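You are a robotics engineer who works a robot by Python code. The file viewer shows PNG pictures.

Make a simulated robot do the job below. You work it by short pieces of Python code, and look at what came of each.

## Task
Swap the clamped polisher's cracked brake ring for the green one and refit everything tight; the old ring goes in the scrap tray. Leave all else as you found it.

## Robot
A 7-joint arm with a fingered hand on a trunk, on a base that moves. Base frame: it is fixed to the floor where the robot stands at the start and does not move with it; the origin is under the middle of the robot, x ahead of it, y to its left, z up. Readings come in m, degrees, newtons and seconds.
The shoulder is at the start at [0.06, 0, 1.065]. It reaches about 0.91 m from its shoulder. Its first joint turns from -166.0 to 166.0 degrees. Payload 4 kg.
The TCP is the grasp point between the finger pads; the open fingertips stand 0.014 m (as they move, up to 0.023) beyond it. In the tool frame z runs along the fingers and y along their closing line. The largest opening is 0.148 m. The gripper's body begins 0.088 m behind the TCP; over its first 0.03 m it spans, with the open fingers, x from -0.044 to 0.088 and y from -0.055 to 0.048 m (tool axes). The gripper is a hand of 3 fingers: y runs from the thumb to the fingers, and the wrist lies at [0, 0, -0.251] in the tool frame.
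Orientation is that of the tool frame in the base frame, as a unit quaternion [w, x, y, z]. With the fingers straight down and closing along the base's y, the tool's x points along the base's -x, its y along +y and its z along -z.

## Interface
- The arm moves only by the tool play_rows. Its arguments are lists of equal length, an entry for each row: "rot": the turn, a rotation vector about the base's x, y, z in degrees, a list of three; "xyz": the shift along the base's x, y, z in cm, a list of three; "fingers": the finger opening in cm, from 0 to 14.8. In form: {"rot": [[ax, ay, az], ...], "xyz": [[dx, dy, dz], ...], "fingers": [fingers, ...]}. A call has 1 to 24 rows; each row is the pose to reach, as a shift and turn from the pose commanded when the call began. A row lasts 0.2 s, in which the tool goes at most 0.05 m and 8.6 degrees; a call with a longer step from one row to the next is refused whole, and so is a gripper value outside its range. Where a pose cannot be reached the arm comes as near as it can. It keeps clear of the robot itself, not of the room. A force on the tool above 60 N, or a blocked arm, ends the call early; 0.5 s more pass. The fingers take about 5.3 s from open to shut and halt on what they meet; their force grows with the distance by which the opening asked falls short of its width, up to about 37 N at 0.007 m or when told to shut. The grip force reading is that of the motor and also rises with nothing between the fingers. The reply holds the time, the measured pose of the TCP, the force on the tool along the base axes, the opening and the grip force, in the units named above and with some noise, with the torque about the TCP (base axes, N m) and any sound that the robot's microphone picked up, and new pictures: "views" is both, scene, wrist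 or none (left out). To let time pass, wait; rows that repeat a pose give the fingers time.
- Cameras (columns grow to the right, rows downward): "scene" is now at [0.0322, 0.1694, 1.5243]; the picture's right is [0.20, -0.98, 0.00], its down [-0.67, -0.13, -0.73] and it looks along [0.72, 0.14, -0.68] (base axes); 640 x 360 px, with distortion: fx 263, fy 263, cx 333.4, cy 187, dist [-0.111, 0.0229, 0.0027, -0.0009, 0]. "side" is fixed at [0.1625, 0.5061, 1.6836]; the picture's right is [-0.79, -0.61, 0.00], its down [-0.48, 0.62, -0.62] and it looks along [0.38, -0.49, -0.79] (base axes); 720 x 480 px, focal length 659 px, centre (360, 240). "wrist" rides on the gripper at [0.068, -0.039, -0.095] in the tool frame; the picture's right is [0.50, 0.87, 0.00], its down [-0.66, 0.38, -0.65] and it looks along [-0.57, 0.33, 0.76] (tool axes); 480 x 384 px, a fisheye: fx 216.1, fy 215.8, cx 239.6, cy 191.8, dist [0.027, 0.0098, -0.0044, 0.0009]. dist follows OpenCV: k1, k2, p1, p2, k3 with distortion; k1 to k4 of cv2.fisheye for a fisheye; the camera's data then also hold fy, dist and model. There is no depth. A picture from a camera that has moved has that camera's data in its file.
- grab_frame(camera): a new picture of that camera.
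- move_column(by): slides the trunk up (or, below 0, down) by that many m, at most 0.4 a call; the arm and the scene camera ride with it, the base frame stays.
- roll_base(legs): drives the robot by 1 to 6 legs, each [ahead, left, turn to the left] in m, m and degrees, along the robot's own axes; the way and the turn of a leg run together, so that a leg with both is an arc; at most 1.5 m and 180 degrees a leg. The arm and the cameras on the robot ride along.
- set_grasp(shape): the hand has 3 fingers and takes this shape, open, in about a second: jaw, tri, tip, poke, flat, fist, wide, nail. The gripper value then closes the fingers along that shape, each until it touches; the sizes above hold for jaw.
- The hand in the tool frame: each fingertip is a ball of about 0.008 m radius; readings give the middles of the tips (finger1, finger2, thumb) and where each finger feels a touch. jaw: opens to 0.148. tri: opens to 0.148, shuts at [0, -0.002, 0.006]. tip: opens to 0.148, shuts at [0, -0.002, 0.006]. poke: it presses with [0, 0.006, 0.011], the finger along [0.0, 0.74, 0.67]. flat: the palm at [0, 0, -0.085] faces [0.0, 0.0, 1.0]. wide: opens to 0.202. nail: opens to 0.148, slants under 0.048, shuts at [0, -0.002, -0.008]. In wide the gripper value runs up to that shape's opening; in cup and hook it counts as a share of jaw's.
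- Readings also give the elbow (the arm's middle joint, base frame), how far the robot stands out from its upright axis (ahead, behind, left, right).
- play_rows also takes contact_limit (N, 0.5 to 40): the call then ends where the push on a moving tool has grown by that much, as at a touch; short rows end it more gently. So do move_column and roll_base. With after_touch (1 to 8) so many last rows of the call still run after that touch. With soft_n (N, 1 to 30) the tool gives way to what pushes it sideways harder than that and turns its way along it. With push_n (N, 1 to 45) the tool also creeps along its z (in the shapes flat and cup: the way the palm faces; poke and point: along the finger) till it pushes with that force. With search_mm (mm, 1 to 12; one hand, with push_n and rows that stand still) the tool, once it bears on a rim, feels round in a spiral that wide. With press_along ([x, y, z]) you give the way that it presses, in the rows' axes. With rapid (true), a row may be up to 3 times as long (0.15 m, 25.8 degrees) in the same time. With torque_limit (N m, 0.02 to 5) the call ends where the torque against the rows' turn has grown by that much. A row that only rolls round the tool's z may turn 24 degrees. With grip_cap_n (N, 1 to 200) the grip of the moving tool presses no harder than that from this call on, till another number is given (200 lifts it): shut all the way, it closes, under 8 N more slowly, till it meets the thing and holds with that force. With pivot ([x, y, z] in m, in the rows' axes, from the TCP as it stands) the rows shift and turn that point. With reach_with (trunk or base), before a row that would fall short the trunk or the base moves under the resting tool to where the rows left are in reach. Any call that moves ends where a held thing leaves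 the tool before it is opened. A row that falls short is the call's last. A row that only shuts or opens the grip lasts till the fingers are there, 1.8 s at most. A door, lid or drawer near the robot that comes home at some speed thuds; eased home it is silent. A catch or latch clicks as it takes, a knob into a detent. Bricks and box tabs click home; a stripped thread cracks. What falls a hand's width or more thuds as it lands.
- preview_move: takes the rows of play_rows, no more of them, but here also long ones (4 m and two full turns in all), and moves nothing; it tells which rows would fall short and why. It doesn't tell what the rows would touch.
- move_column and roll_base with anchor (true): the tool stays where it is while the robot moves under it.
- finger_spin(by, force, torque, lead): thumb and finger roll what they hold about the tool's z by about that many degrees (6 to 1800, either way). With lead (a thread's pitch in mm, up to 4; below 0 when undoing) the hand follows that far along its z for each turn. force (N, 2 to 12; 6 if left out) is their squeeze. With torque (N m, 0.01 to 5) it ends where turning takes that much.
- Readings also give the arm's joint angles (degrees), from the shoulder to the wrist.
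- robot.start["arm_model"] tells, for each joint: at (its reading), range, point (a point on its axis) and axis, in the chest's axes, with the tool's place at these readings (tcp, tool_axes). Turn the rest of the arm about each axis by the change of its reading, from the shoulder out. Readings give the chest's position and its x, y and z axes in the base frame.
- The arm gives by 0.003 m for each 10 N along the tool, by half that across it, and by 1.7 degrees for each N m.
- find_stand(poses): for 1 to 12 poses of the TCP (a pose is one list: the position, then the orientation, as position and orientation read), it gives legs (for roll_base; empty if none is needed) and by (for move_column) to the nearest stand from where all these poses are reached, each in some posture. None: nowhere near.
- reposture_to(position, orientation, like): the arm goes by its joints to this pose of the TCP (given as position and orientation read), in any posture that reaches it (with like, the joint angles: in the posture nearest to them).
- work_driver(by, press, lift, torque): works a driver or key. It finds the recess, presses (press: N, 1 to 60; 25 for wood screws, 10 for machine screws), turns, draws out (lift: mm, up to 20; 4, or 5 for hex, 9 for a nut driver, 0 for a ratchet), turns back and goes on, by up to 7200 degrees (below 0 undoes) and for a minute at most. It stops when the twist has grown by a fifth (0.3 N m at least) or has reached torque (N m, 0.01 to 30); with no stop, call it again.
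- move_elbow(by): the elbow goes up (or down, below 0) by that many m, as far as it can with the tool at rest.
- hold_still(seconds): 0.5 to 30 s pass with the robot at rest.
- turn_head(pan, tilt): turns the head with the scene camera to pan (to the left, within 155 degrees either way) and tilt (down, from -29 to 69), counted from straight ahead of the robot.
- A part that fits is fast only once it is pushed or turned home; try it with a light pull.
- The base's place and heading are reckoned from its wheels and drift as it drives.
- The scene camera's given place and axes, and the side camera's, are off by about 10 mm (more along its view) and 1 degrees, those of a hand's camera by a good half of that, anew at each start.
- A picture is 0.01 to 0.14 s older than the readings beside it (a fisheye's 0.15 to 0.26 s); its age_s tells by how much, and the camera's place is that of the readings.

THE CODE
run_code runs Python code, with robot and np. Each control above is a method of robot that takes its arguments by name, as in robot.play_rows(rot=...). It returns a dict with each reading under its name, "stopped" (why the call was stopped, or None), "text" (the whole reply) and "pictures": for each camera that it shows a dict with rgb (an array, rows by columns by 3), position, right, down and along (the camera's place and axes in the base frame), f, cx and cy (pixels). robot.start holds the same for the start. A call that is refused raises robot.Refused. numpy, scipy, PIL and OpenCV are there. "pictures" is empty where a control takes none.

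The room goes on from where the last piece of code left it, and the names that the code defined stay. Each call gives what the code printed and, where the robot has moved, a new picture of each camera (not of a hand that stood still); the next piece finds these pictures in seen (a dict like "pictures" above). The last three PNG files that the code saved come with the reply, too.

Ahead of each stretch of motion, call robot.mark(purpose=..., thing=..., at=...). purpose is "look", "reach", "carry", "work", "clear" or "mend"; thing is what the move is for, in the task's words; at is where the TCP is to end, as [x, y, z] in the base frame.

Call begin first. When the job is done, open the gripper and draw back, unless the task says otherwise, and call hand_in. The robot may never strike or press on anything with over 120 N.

Request:
begin()

```text
The code runs in /workdir/runs/start0.
time: 0.0
position: [0.2996, -0.1774, 1.1751]
orientation: [0.0, -0.001, 1.0, 0.0]
ft_force: [0.0, -0.8, 0.0]
torque: [-0.02, -0.03, 0.0]
opening: 0.148
gripper_force: 0.0
shape: jaw
fingertips: [[0.0704, 0.0413, 0.0059], [-0.0703, 0.0409, 0.0056], [0.0004, -0.0815, 0.0058]]
joint angles: [-47.8, -29.7, -55.2, 103.0, -24.1, 94.5, -95.6]
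elbow: [-0.0159, -0.1305, 1.3662]
trunk travel left (down, up): [-0.5, 0.09]
robot x, y, heading: [0.0009, -0.001, -0.1]
stands out: [0.382, 0.285, 0.338, 0.267]
chest position: [0.0002, 0.0006, 1.0638]
chest axes: [[1.0, 0.0, 0.0], [0.0, 1.0, 0.0], [0.0, 0.0, 1.0]]
head pan, tilt: [11.3, 42.9]
at 0 s; pictures: scene, wrist, side
```

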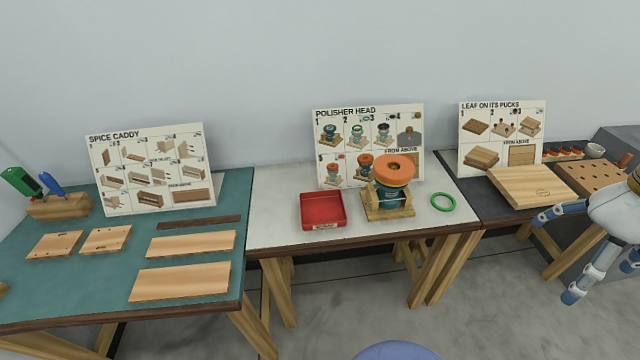

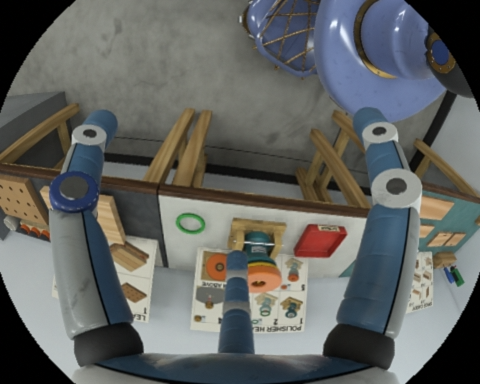

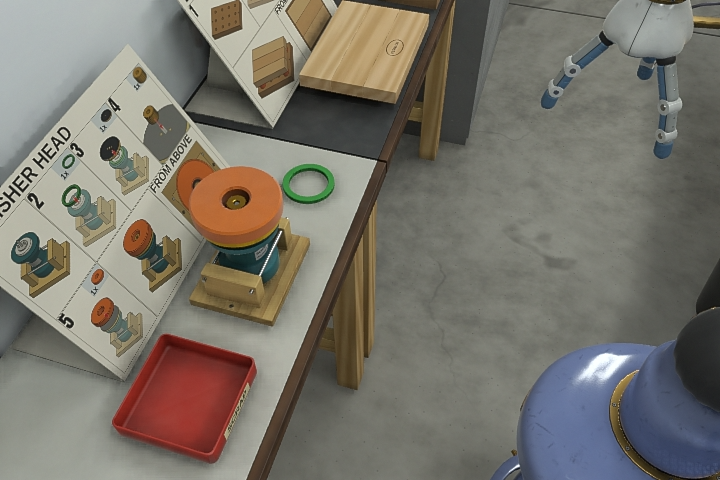

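```python
from PIL import Image
import cv2
print(robot.start.keys())
print(robot.start['arm_model'])
def save(im,name,box=None,s=1):
    a=im['rgb'] if isinstance(im,dict) else im
    I=Image.fromarray(np.asarray(a).astype(np.uint8))
    if box: I=I.crop(box)
    I=I.resize((int(I.width*s),int(I.height*s)),Image.BICUBIC); I.save(name)
P=robot.start['pictures']
for k in P: print(k,{a:b for a,b in P[k].items() if a!='rgb'})
save(P['side'],'a.png',(0,40,240,380),4)
save(P['scene'],'b.png',(290,90,470,240),6)
save(P['side'],'c.png',(170,140,350,330),5)
```

```text
dict_keys(['stopped', 'text', 'time', 'position', 'orientation', 'ft_force', 'torque', 'opening', 'gripper_force', 'shape', 'fingertips', 'joint angles', 'elbow', 'trunk travel left (down, up)', 'robot x, y, heading', 'stands out', 'chest position', 'chest axes', 'head pan, tilt', 'pictures', 'arm_model'])
{'at': [-47.75, -29.68, -55.23, 103.04, -24.07, 94.55, -95.63], 'range': [[-164.0, 164.0], [-84.0, 118.0], [-147.0, 147.0], [2.0, 147.0], [-164.0, 164.0], [-115.0, 115.0], [-172.0, 172.0]], 'point': [[0.06, 0.0, -0.1617], [0.06, 0.0, 0.0002], [0.0264, -0.037, 0.0879], [-0.0177, -0.1302, 0.3029], [0.0809, -0.1549, 0.3444], [0.2991, -0.1764, 0.3618], [0.2991, -0.1764, 0.2918]], 'axis': [[0.0, 0.0, -1.0], [-0.7403, 0.6723, 0.0], [-0.3329, -0.3666, 0.8688], [0.0576, 0.9117, 0.4068], [0.992, -0.098, 0.0792], [0.0983, 0.9952, 0.0002], [-0.0001, 0.0002, -1.0]], 'slides': [False, False, False, False, False, False, False], 'tcp': [0.299, -0.1764, 0.1111], 'tool_axes': [[-1.0, 0.0003, 0.0001], [0.0003, 1.0, 0.0002], [-0.0001, 0.0002, -1.0]]}
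scene {'position': array([0.0322, 0.1694, 1.5243]), 'right': array([ 0.1961, -0.9806,  0.    ]), 'down': array([-0.667 , -0.1334, -0.733 ]), 'along': array([ 0.7188,  0.1437, -0.6802]), 'f': 263.0, 'cx': 333.4, 'cy': 187.0, 'fy': 263.0, 'dist': array([-0.111 ,  0.0229,  0.0027, -0.0009,  0.    ]), 'model': 'radial', 'age_s': 0.027}
wrist {'position': array([ 0.2309, -0.215 ,  1.2702]), 'right': array([-0.4989,  0.8667, -0.0013]), 'down': array([0.6547, 0.3778, 0.6547]), 'along': array([ 0.5679,  0.3257, -0.7559]), 'f': 216.1, 'cx': 239.6, 'cy': 191.8, 'fy': 215.8, 'dist': array([ 0.027 ,  0.0098, -0.0044,  0.0009]), 'model': 'fisheye', 'age_s': 0.156}
side {'position': array([0.1625, 0.5061, 1.6836]), 'right': array([-0.7929, -0.6093,  0.    ]), 'down': array([-0.4793,  0.6237, -0.6175]), 'along': array([ 0.3763, -0.4896, -0.7866]), 'f': 659.4, 'cx': 360.0, 'cy': 240.0, 'age_s': 0.074}
at 0 s; pictures: a.png, b.png, c.png
```

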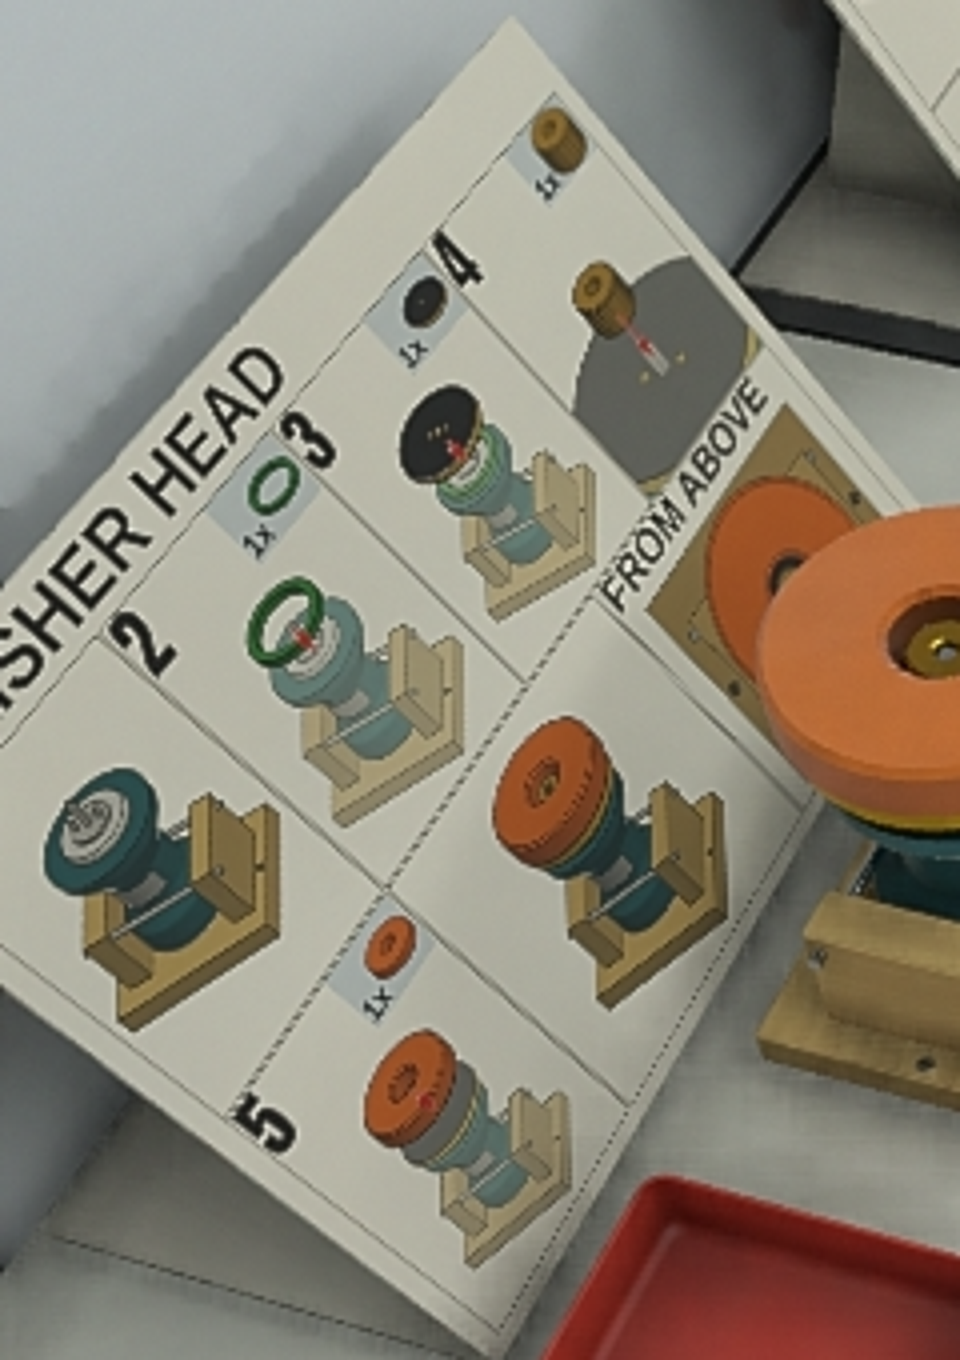

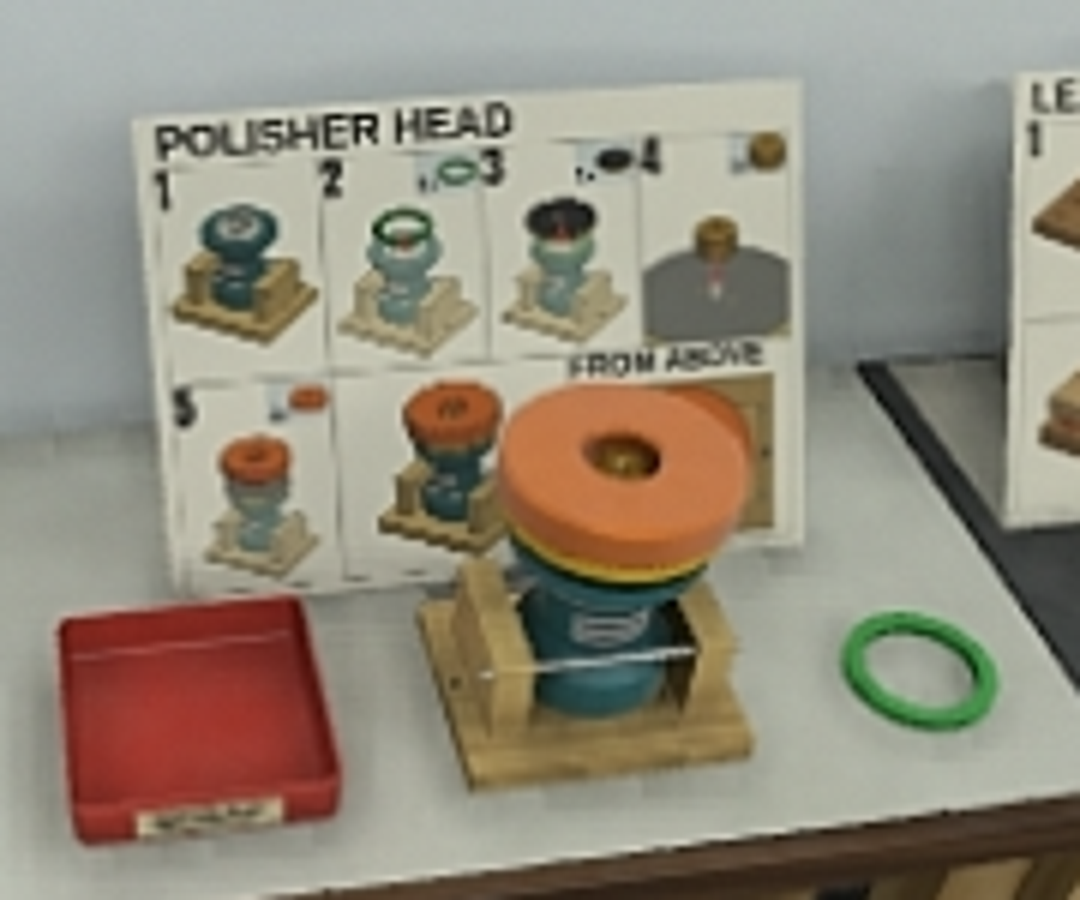

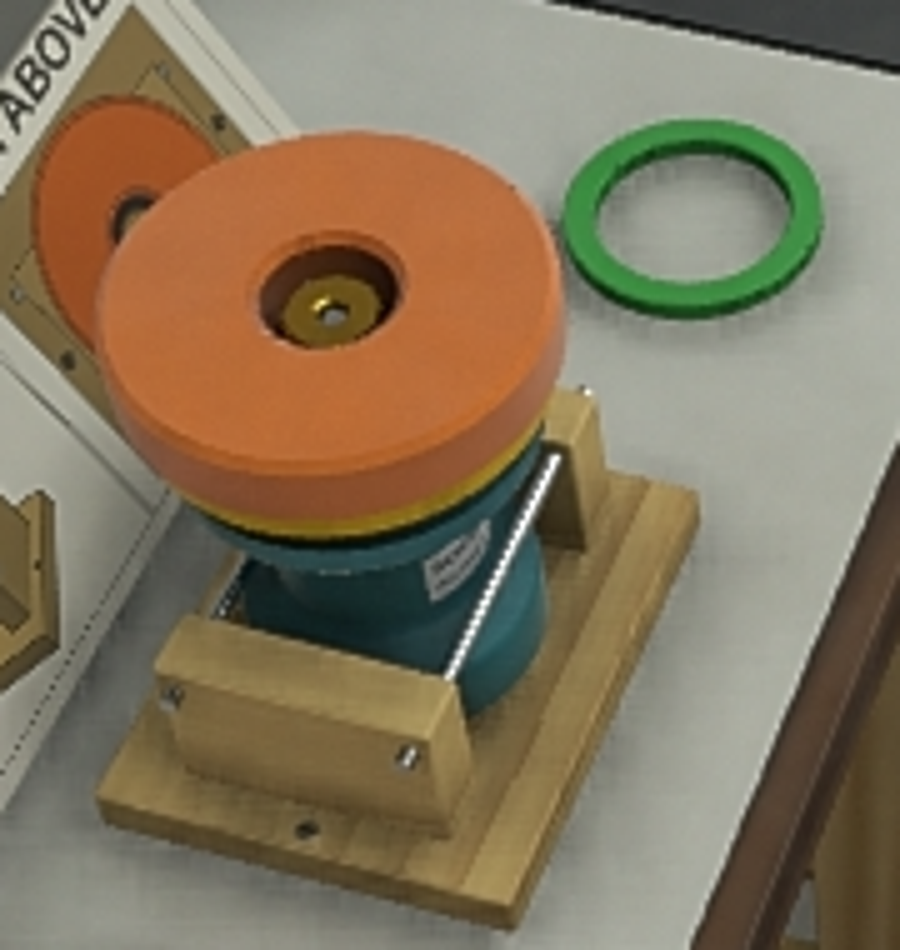

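```python
def grab(cam,n=1):
    acc=None
    for i in range(n):
        r=robot.grab_frame(camera=cam); p=r['pictures'][cam]
        acc=p['rgb'].astype(float) if acc is None else acc+p['rgb']
    p=dict(p); p['rgb']=np.clip(acc/n,0,255).round().astype(np.uint8); return p
def Kd(c):
    return np.array([[c['f'],0,c['cx']],[0,c.get('fy',c['f']),c['cy']],[0,0,1.]])
def Rm(c): return np.array([c['right'],c['down'],c['along']],float)
def ray(c,uv):
    uv=np.array(uv,float).reshape(-1,1,2)
    m=c.get('model')
    if m=='fisheye': n=cv2.fisheye.undistortPoints(uv,Kd(c),np.array(c['dist'],float))
    elif m=='radial': n=cv2.undistortPointsIter(uv,Kd(c),np.array(c['dist'],float),None,None,(3,100,1e-9))
    else: n=cv2.undistortPoints(uv,Kd(c),None)
    n=n.reshape(-1,2); d=np.c_[n,np.ones(len(n))]@Rm(c)
    return d/np.linalg.norm(d,axis=1)[:,None]
def proj(c,X):
    X=np.array(X,float).reshape(-1,3); Y=(X-c['position'])@Rm(c).T
    m=c.get('model')
    if m=='fisheye':
        r=np.hypot(Y[:,0],Y[:,1]); th=np.arctan2(r,Y[:,2]); k=c['dist']
        td=th*(1+k[0]*th**2+k[1]*th**4+k[2]*th**6+k[3]*th**8)
        return np.c_[c['f']*td*Y[:,0]/r+c['cx'],c['fy']*td*Y[:,1]/r+c['cy']]
    u,_=cv2.projectPoints(Y.reshape(-1,1,3),np.zeros(3),np.zeros(3),Kd(c),np.array(c['dist'],float) if m=='radial' else None)
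    return u.reshape(-1,2)
def onz(c,uv,z):
    d=ray(c,uv); t=(z-c['position'][2])/d[:,2]; return c['position']+d*t[:,None]
def tri(*obs):
    A=np.zeros((3,3));b=np.zeros(3)
    for c,uv in obs:
        d=ray(c,uv)[0]; M=np.eye(3)-np.outer(d,d); A+=M; b+=M@c['position']
    X=np.linalg.solve(A,b)
    return X,[np.round(proj(c,X)[0]-uv,1) for c,uv in obs]
np.set_printoptions(precision=4,suppress=True)
S0=grab('side',8); C0=grab('scene',8); W0=grab('wrist',4)
src=np.float32([[-35,259],[128,44],[275,215],[124,380]])
# card corners
save(S0,'a.png',(90,50,210,200),8)
save(S0,'b.png',(0,150,130,310),7)
print(tri((S0,(236.5,202.5)),(C0,(394,166.5))))
print(tri((S0,(308.5,183)),(C0,(443.3,201.5))),)
print(tri((S0,(308.5,183)),(C0,(443.3,201.5)),(W0,(191,223))))
print(tri((S0,(272.5,324.5)),(C0,(368.5,221.5))))
print(tri((S0,(309.5,238.5)),(C0,(415,211.5))))
```

```text
(array([0.6696, 0.1233, 1.0186]), [array([  0. , -14.6]), array([-4.7,  4.7])])
(array([ 0.723 , -0.0766,  0.8525]), [array([  0.3, -11.2]), array([-4.1,  3.7])])
(array([ 0.7427, -0.0903,  0.8324]), [array([ -2.5, -12.6]), array([-2.3,  4.2]), array([ 1.7, -0.7])])
(array([0.5818, 0.1758, 0.8522]), [array([ -1.4, -12.4]), array([-3.9,  4. ])])
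(array([0.6277, 0.0323, 0.8801]), [array([ -0.4, -12.6]), array([-4.4,  4.3])])
at 0 s; pictures: a.png, b.png
```

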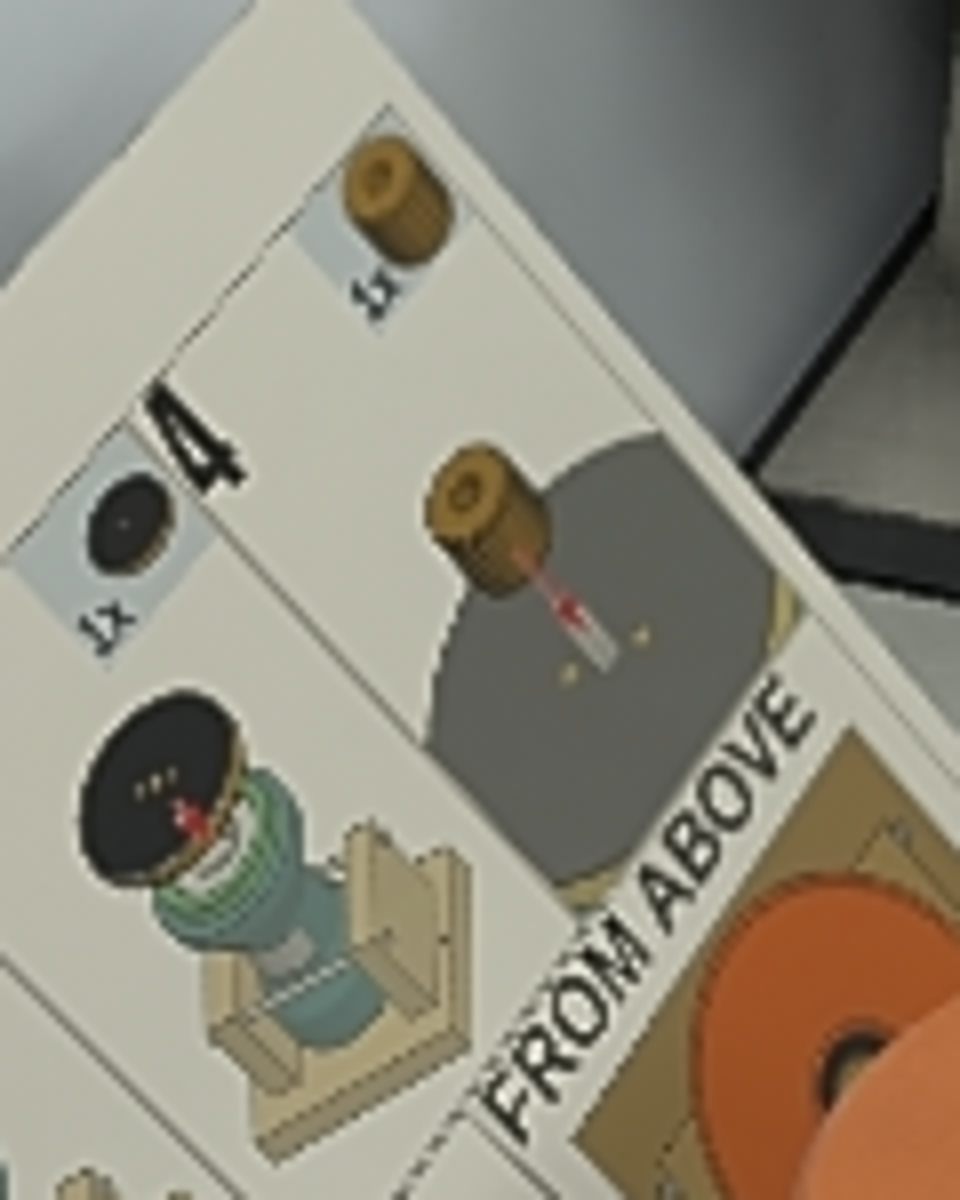

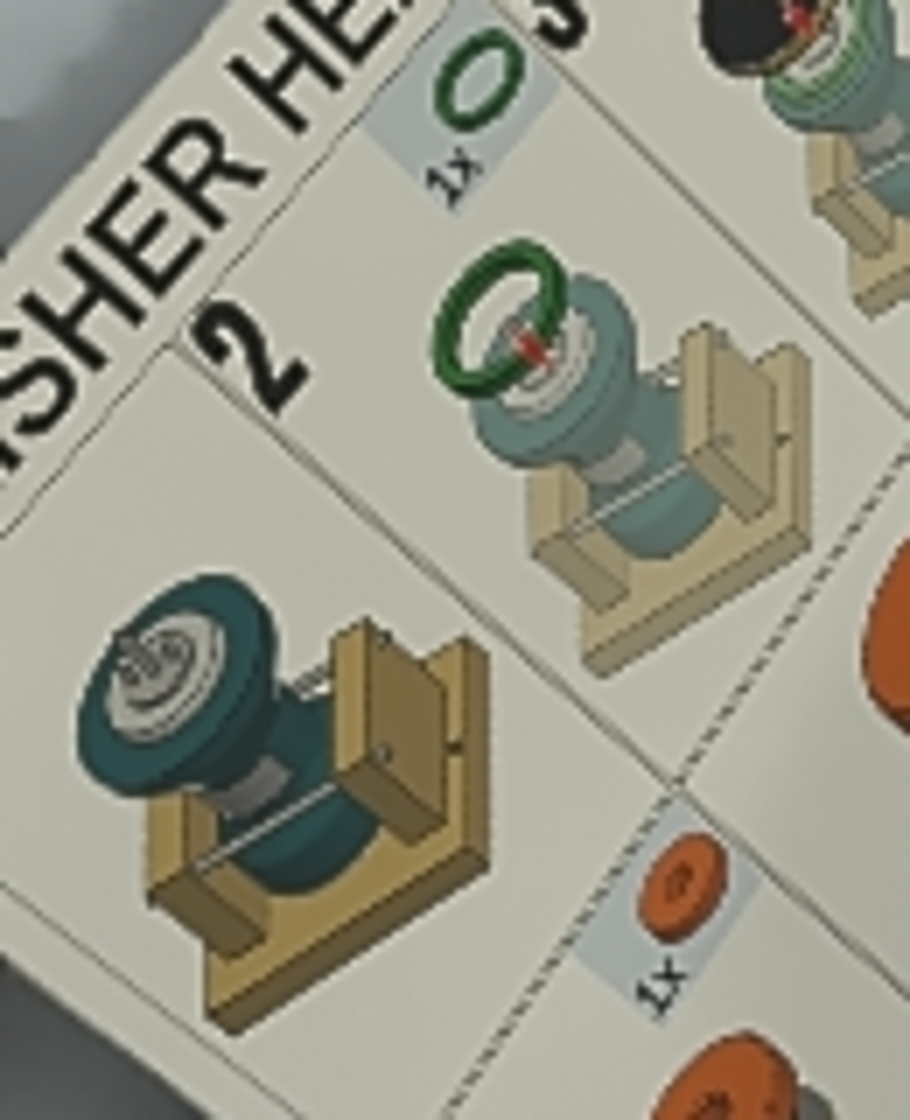

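```python
from PIL import ImageDraw
from scipy.spatial.transform import Rotation as Ro
def q2R(q): return Ro.from_quat([q[1],q[2],q[3],q[0]]).as_matrix()
def R2q(R):
    q=Ro.from_matrix(R).as_quat(); return [float(q[3]),float(q[0]),float(q[1]),float(q[2])]
def zoom(im,name,box,s,pts=None,grid=10,curves=None,gain=1.0):
    a=im['rgb'] if isinstance(im,dict) else im
    if gain!=1.0: a=(255*(a/255.)**(1/gain)).astype(np.uint8)
    I=Image.fromarray(a).crop(box); I=I.resize((I.width*s,I.height*s),Image.BICUBIC)
    D=ImageDraw.Draw(I)
    f=lambda u,v:((u-box[0]+0.5)*s,(v-box[1]+0.5)*s)
    if grid:
        for u in range(-(-box[0]//grid)*grid,box[2],grid):
            x=f(u,0)[0]; D.line([(x,0),(x,8)],fill=(255,255,0)); D.text((x+2,8),str(u),fill=(255,255,0))
            for v in range(-(-box[1]//grid)*grid,box[3],grid):
                y=f(0,v)[1]; D.ellipse([x-1,y-1,x+1,y+1],fill=(255,0,255))
        for v in range(-(-box[1]//grid)*grid,box[3],grid):
            y=f(0,v)[1]; D.line([(0,y),(8,y)],fill=(255,255,0)); D.text((10,y-5),str(v),fill=(255,255,0))
    if pts is not None:
        for u,v in pts:
            x,y=f(u,v); D.line([(x-6,y),(x+6,y)],fill=(255,0,0)); D.line([(x,y-6),(x,y+6)],fill=(255,0,0))
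    if curves is not None:
        for cv in curves:
            for u,v in cv:
                x,y=f(u,v); D.ellipse([x-1,y-1,x+1,y+1],fill=(0,255,255))
    I.save(name)
st=robot.start
tips=np.array(st['position'])+np.array(st['fingertips'])@q2R(st['orientation']).T
print(tips)
zoom(S0,'a.png',(520,0,720,170),6,proj(S0,tips))
zoom(C0,'b.png',(510,160,640,320),7,proj(C0,tips))
zoom(W0,'c.png',(0,60,480,384),3,proj(W0,tips),grid=20)
```

```text
[[ 0.2291 -0.1362  1.1692]
 [ 0.3698 -0.1364  1.1695]
 [ 0.2994 -0.2589  1.1693]]
at 0 s; pictures: a.png, b.png, c.png
```

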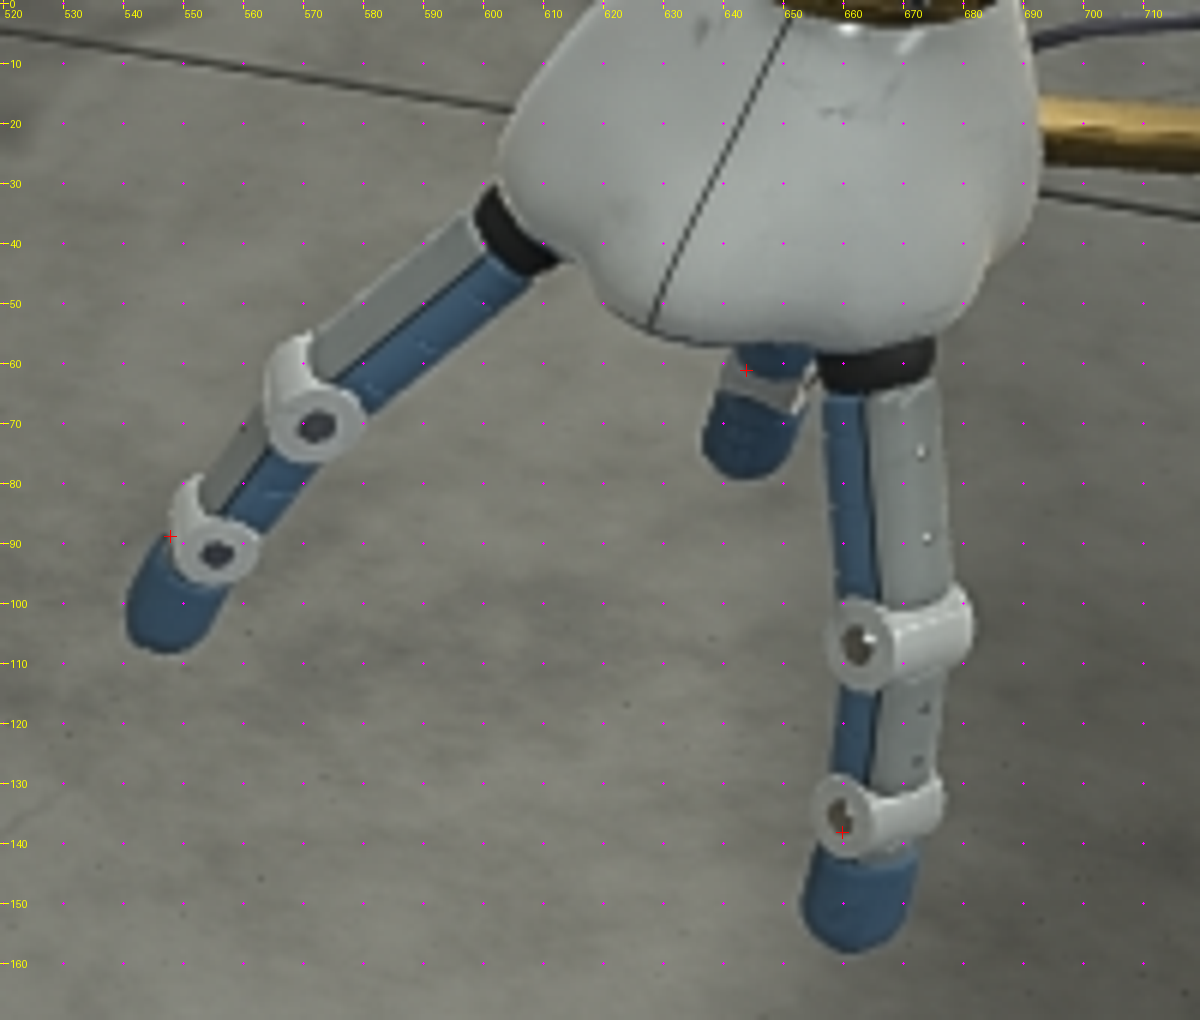

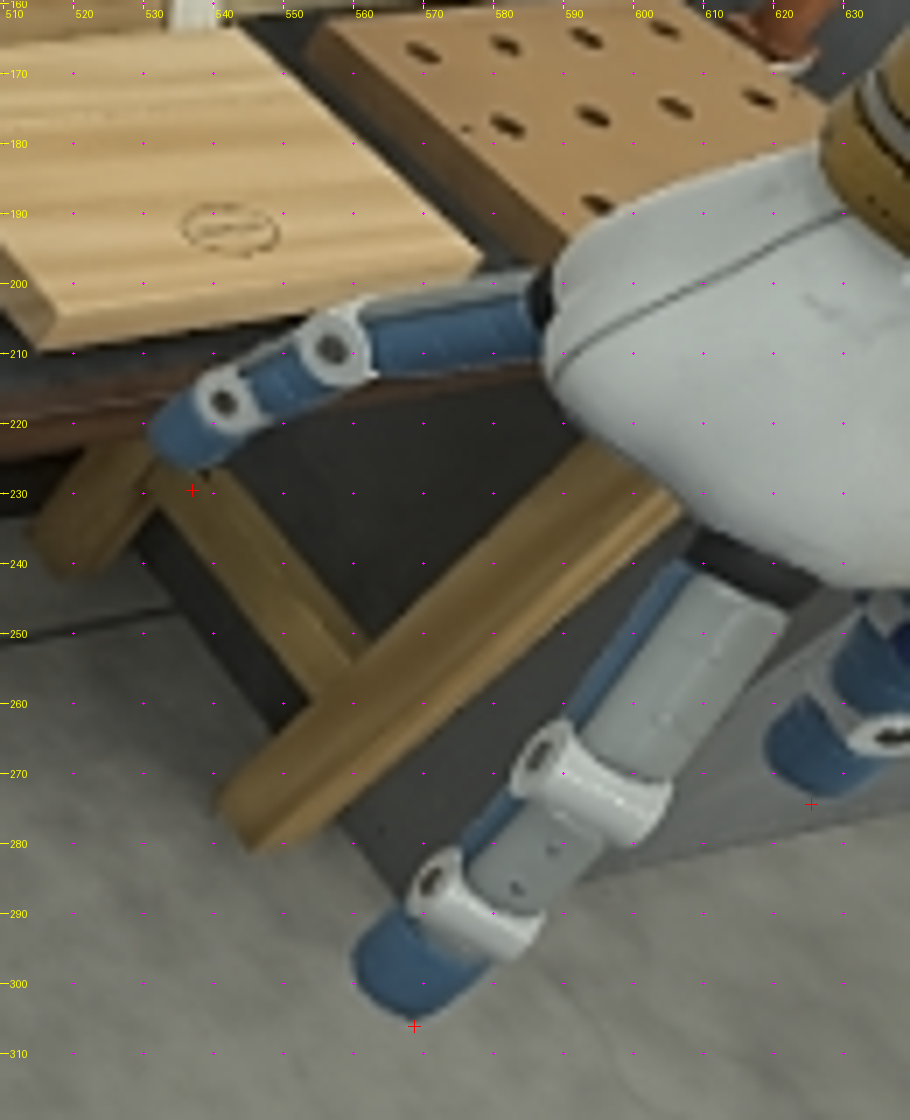

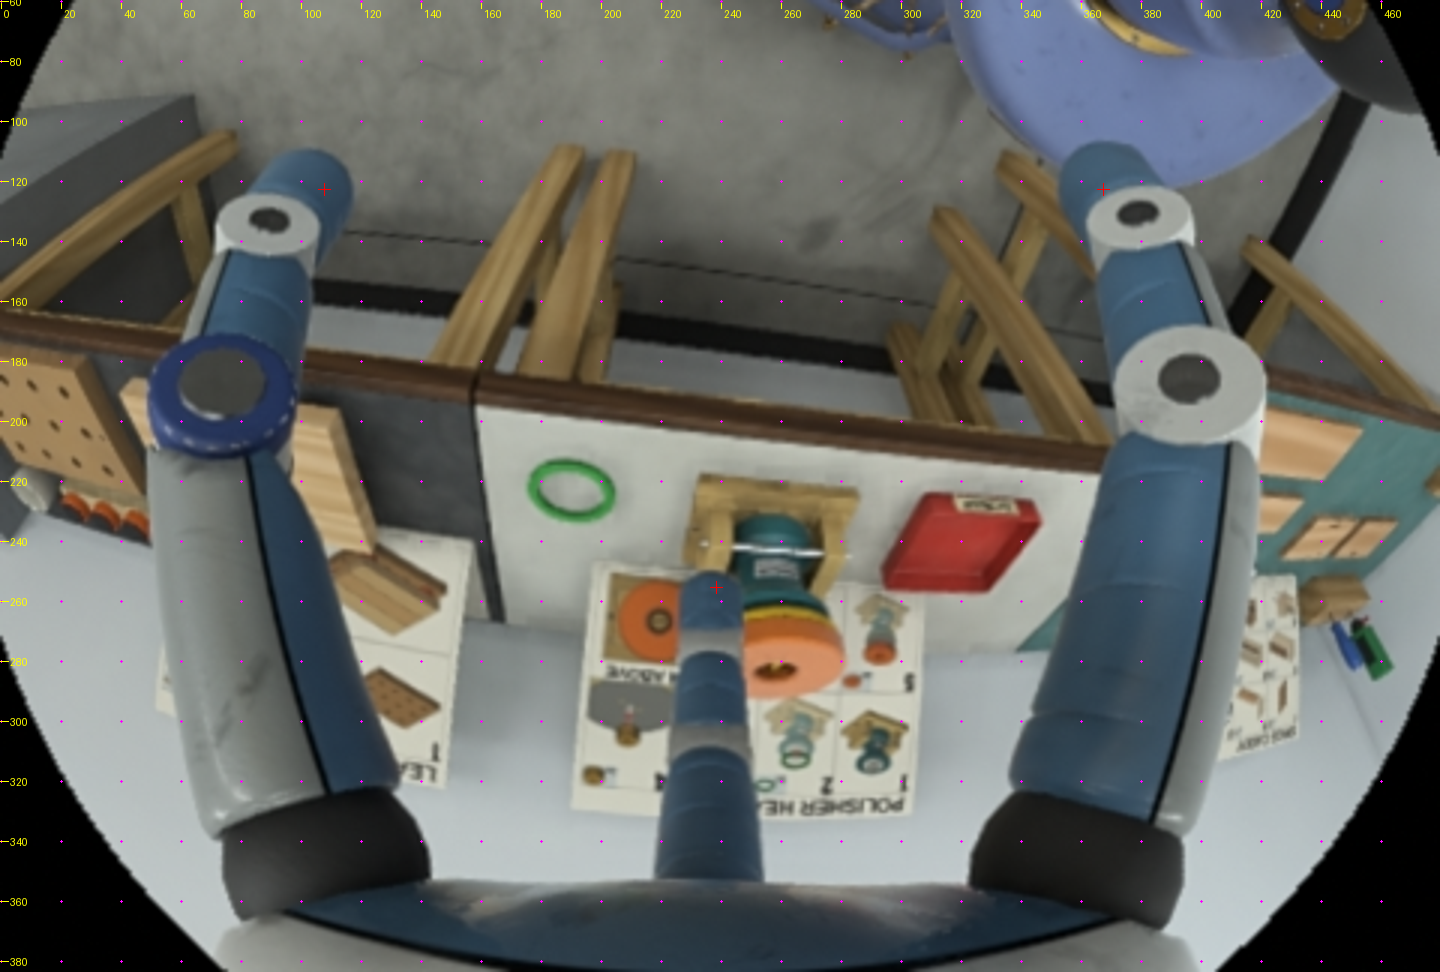

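```python
zoom(S0,'a.png',(100,30,420,480),3,grid=20)
zoom(C0,'b.png',(290,95,530,245),6)
zoom(W0,'c.png',(140,180,370,345),6,grid=10)
```

```text
at 0 s; pictures: a.png, b.png, c.png
```

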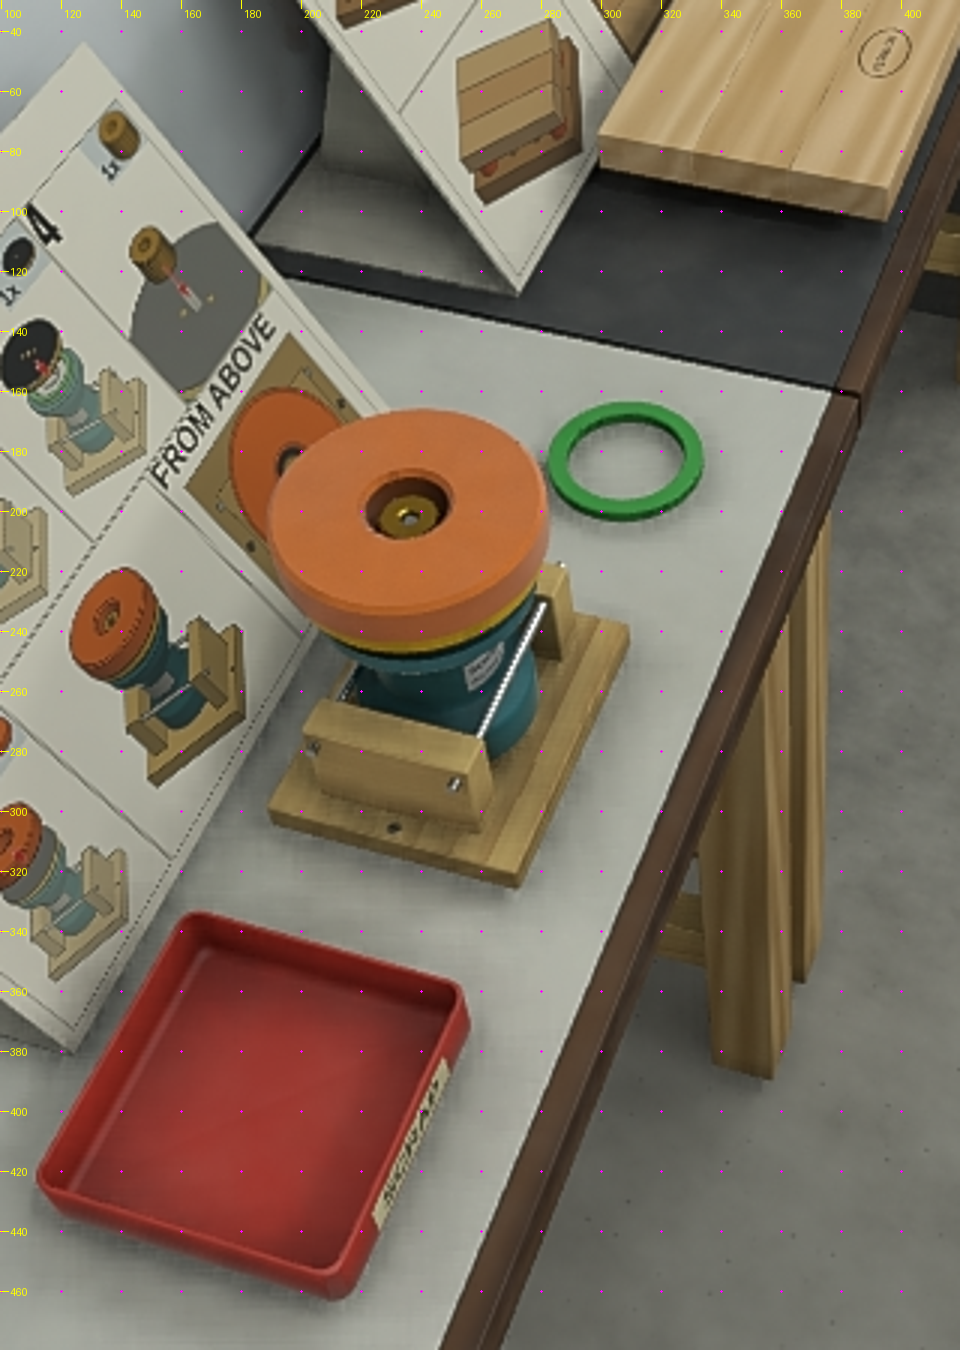

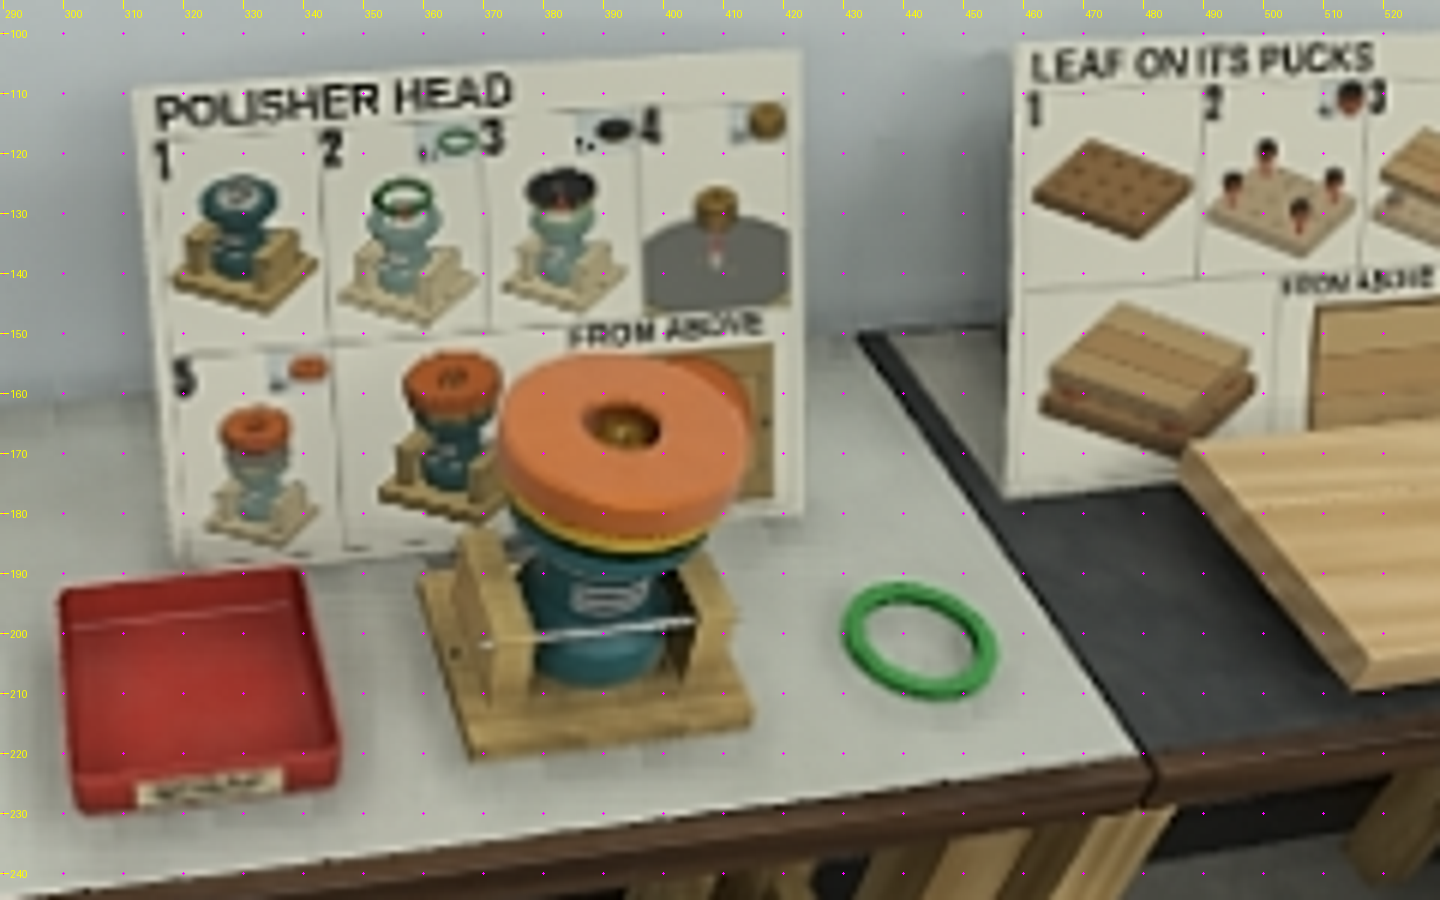

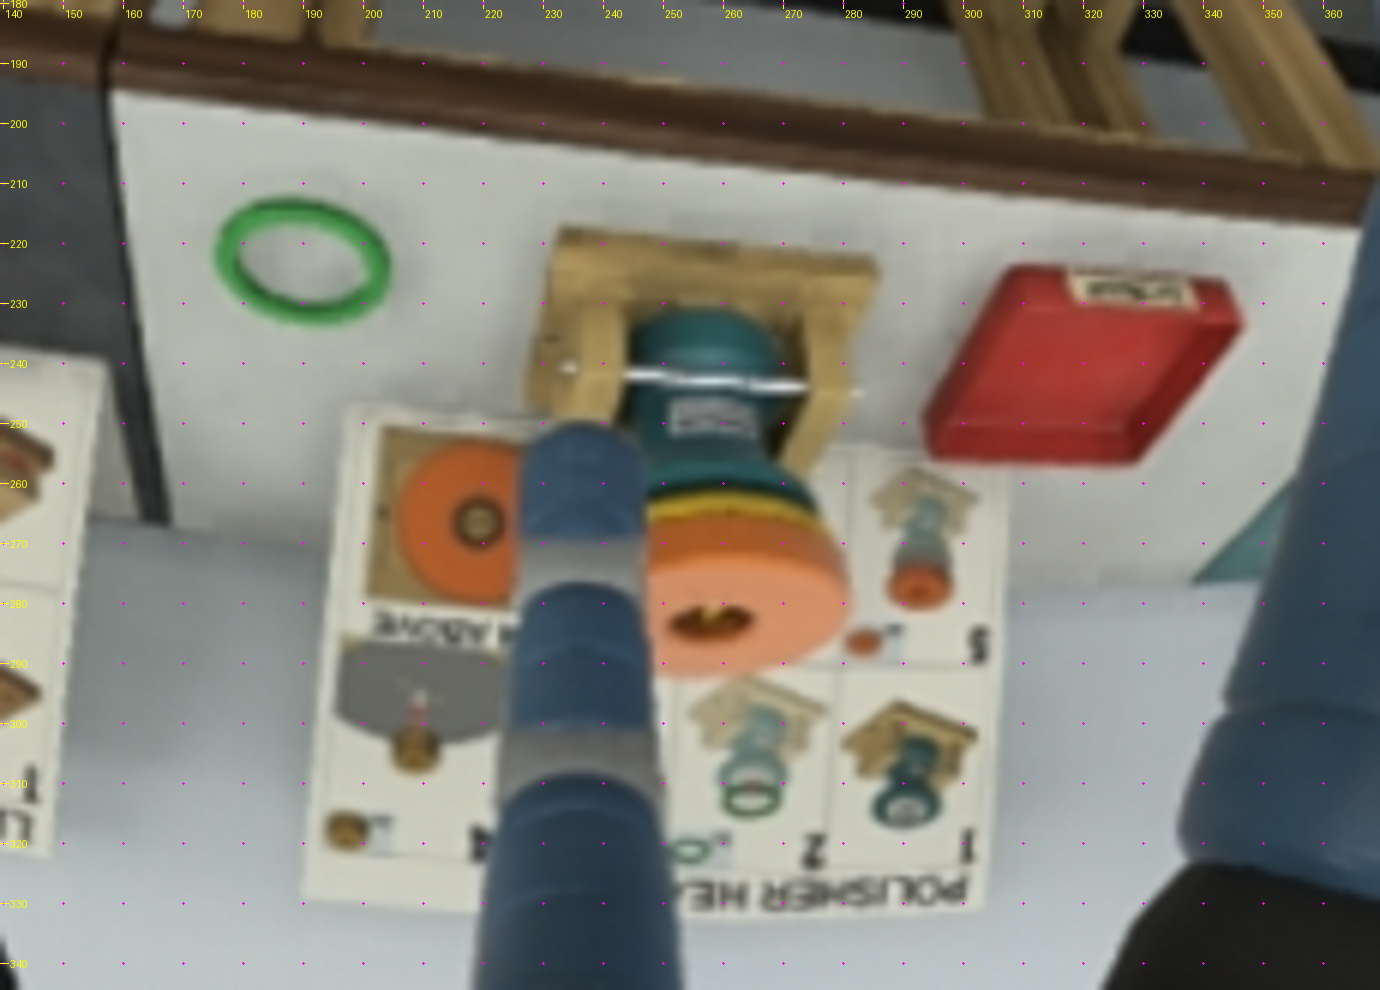

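```python
from scipy.optimize import least_squares
def corr(c,x):
    d=dict(c); R=Rm(c)
    U,_,Vt=np.linalg.svd(R); R=U@Vt
    d['position']=np.array(c['position'])+R.T@x[3:6]
    R2=Ro.from_rotvec(x[:3]).as_matrix()@R
    d['right'],d['down'],d['along']=R2; return d
def kind(c): return {'fisheye':2,'radial':1}.get(c.get('model'),0)
OBS={
'cardTR':[(S0,(127.2,43.2)),(C0,(423.2,102.7)),(W0,(190,329))],
'nuticon':[(S0,(139.2,74.2)),(C0,(417.3,114.3)),(W0,(197.2,318))],
'padicon':[(S0,(97.1,276.2)),(C0,(340.8,156)),(W0,(283.3,286.5))],
'ringicon':[(S0,(67.9,160.9)),(C0,(365.7,118)),(W0,(254.2,321.2))],
'green':[(S0,(308.2,183.2)),(C0,(442.8,201.3)),(W0,(190,223))],
'T_corner':[(S0,(377.2,160.5)),(C0,(479.8,220.2)),(W0,(157.7,194.2))],
'T_leafBL':[(S0,(272.2,128.2)),(C0,(456.7,177.5)),(W0,(157.2,239.8))],
'T_boardFL':[(S0,(271.8,325.8)),(C0,(368.3,221.7)),(W0,(285.2,222.3))],
'boardFR':[(S0,(309.2,237.8)),(C0,(415,211.7)),(W0,(231.7,222.2))],
'padtop':[(S0,(235.5,197.5)),(C0,(393.2,165.2)),(W0,(258,283.3))],
'leafc':[(S0,(395.8,92.5)),(C0,(517.5,204))],
'stamp':[(S0,(394.5,47.2)),(C0,(542.5,192.3))],
'screw':[(S0,(230.8,305.5)),(C0,(365.4,203.2))],
}
KN=[(S0,tips[0],(661.2,149.5)),(S0,tips[1],(547.3,101.3)),(S0,tips[2],(643.7,72.3)),
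(C0,tips[0],(568.3,296.8)),(C0,tips[1],(536.5,221.3)),(C0,tips[2],(626,266.5)),
(W0,tips[0],(367.3,121.8)),(W0,tips[1],(236.3,260)),(W0,tips[2],(102.5,124.3))]
def BA(verbose=True):
    global CX,PT
    names=list(OBS)
    x0=np.r_[np.zeros(18),np.concatenate([tri(*OBS[n])[0] for n in names])]
    sg=np.r_[[.012]*3,.007,.007,.012,[.012]*3,.007,.007,.012,[.007]*3,.004,.004,.006]
    def res(x):
        r=[x[:18]/sg]; cs={}
        def cc(c):
            if id(c) not in cs: cs[id(c)]=corr(c,x[6*kind(c):6*kind(c)+6])
            return cs[id(c)]
        zs=[]
        for i,n in enumerate(names):
            X=x[18+3*i:21+3*i]
            if n.startswith('T_'): zs.append(X[2])
            for c,uv in OBS[n]: r.append((proj(cc(c),X)[0]-uv)/0.5)
        for c,X,uv in KN: r.append((proj(cc(c),X)[0]-uv)/1.0)
        r.append((np.array(zs)-np.mean(zs))/0.001)
        return np.concatenate(r)
    s=least_squares(res,x0,loss='soft_l1',x_scale=0.01)
    CX=s.x[:18].reshape(3,6); PT={n:s.x[18+3*i:21+3*i] for i,n in enumerate(names)}
    cov=np.linalg.inv(s.jac.T@s.jac); sd=np.sqrt(np.diag(cov))
    if verbose:
        print(CX, s.cost)
        for i,n in enumerate(names): print(n,PT[n],sd[18+3*i:21+3*i],[np.round(proj(fix(c),PT[n])[0]-uv,1) for c,uv in OBS[n]])
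        print([np.round(proj(fix(c),X)[0]-uv,1) for c,X,uv in KN])
def fix(c): return corr(c,CX[kind(c)])
BA()
```

```text
[[-0.0148  0.0022 -0.0078  0.0008 -0.0049  0.0032]
 [ 0.0117  0.0046  0.0062  0.004   0.0125  0.002 ]
 [-0.0126 -0.0008 -0.0061  0.0015  0.0001  0.0032]] 12.570191606510365
cardTR [0.988  0.0218 1.0843] [0.0074 0.0032 0.005 ] [array([ 0.1, -0. ]), array([-0.5, -0.2]), array([-0.2, -0.1])]
nuticon [0.9597 0.0354 1.047 ] [0.0071 0.0031 0.0051] [array([-0., -0.]), array([0.1, 0.2]), array([0. , 0.1])]
padicon [0.7952 0.2945 0.9308] [0.0059 0.0043 0.006 ] [array([-0.,  0.]), array([0.2, 0. ]), array([0.1, 0. ])]
ringicon [0.891  0.2233 1.045 ] [0.0066 0.0038 0.0053] [array([0., 0.]), array([-0. , -0.1]), array([-0., -0.])]
green [ 0.7457 -0.0979  0.8242] [0.0055 0.003  0.0058] [array([0.1, 0.1]), array([-0.1, -0. ]), array([-0.2,  0.1])]
T_corner [ 0.6829 -0.2233  0.8204] [0.005  0.0033 0.0056] [array([ 0.2, -0.1]), array([-0.2, -0.2]), array([0. , 0.1])]
T_leafBL [ 0.9    -0.1712  0.821 ] [0.0073 0.0035 0.0058] [array([-0.2,  0.2]), array([0.1, 0. ]), array([-0.3, -0.2])]
T_boardFL [0.5986 0.1631 0.8206] [0.004  0.0033 0.0055] [array([ 0.1, -0.1]), array([-0.4, -0. ]), array([-0.1,  0.1])]
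boardFR [0.6533 0.0083 0.8419] [0.0048 0.0033 0.0058] [array([-0.3, -0.4]), array([0.3, 0.7]), array([ 1.7, -0.4])]
padtop [0.6901 0.1084 1.0014] [0.0041 0.0028 0.0041] [array([-0.1,  0.1]), array([0.6, 0. ]), array([0.1, 0.1])]
leafc [ 0.7282 -0.3428  0.8808] [0.0066 0.006  0.007 ] [array([-0. ,  0.1]), array([ 0.1, -0.1])]
stamp [ 0.8209 -0.4694  0.8735] [0.0087 0.0083 0.0082] [array([ 0., -0.]), array([-0.,  0.])]
screw [0.664  0.1813 0.8388] [0.0052 0.0038 0.0068] [array([-0., -0.]), array([-0.1,  0.1])]
[array([-0.2,  0.1]), array([ 0.6, -0.3]), array([0. , 0.2]), array([-0.1,  0.1]), array([0.6, 0. ]), array([-0.2, -0.1]), array([-0.1,  0.4]), array([ 0.6, -0.9]), array([-0.4,  0.1])]
at 0 s; pictures: none, as the robot has not moved
```

```python
def circ(c,r,z=None,n=72,a0=0,a1=360):
    t=np.radians(np.linspace(a0,a1,n,endpoint=False)); z=c[2] if z is None else z
    return np.c_[c[0]+r*np.cos(t),c[1]+r*np.sin(t),np.full(n,z)]
def ortho(c,z,x0,x1,y0,y1,res=0.001,name=None,grid=0.05,marks=None,gain=1):
    xs=np.arange(x1,x0,-res); ys=np.arange(y1,y0,-res)
    X,Y=np.meshgrid(xs,ys,indexing='ij')
    uv=proj(c,np.c_[X.ravel(),Y.ravel(),np.full(X.size,z)]).reshape(len(xs),len(ys),2).astype(np.float32)
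    o=cv2.remap(c['rgb'],uv[...,0],uv[...,1],cv2.INTER_CUBIC)
    if gain!=1: o=(255*(o/255.)**(1/gain)).astype(np.uint8)
    if name:
        I=Image.fromarray(o); D=ImageDraw.Draw(I)
        for x in np.arange(np.ceil(x0/grid)*grid,x1,grid):
            D.text((2,(x1-x)/res-5),'%.3f'%x,fill=(255,255,0))
            for y in np.arange(np.ceil(y0/grid)*grid,y1,grid):
                u,v=(y1-y)/res,(x1-x)/res; D.ellipse([u-1,v-1,u+1,v+1],fill=(255,0,255))
        for y in np.arange(np.ceil(y0/grid)*grid,y1,grid): D.text(((y1-y)/res-10,2),'%.3f'%y,fill=(255,255,0))
        if marks is not None:
            for m in marks:
                for p in np.atleast_2d(m):
                    u,v=(y1-p[1])/res,(x1-p[0])/res; D.ellipse([u-1,v-1,u+1,v+1],fill=(0,255,255))
        I.save(name)
    return o
S=fix(S0);C=fix(C0);W=fix(W0)
ortho(C,0.82,0.35,1.15,-0.3,0.7,name='a.png')
ortho(S,0.82,0.35,1.15,-0.3,0.7,name='b.png')
pc=PT['padtop']; g=PT['green']
cv=[proj(S,circ(pc,.065,1.0014)),proj(S,circ(pc,.065,0.973)),proj(S,circ(pc,.02,1.0014)),proj(S,circ(pc,.014,0.992)),proj(S,circ(pc,.0625,0.96)),proj(S,circ(g,.047,0.828)),proj(S,circ(g,.035,0.828)),proj(S,circ(g,.047,0.82))]
zoom(S0,'c.png',(180,155,340,265),9,curves=cv)
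```

```text
at 0 s; pictures: a.png, b.png, c.png
```

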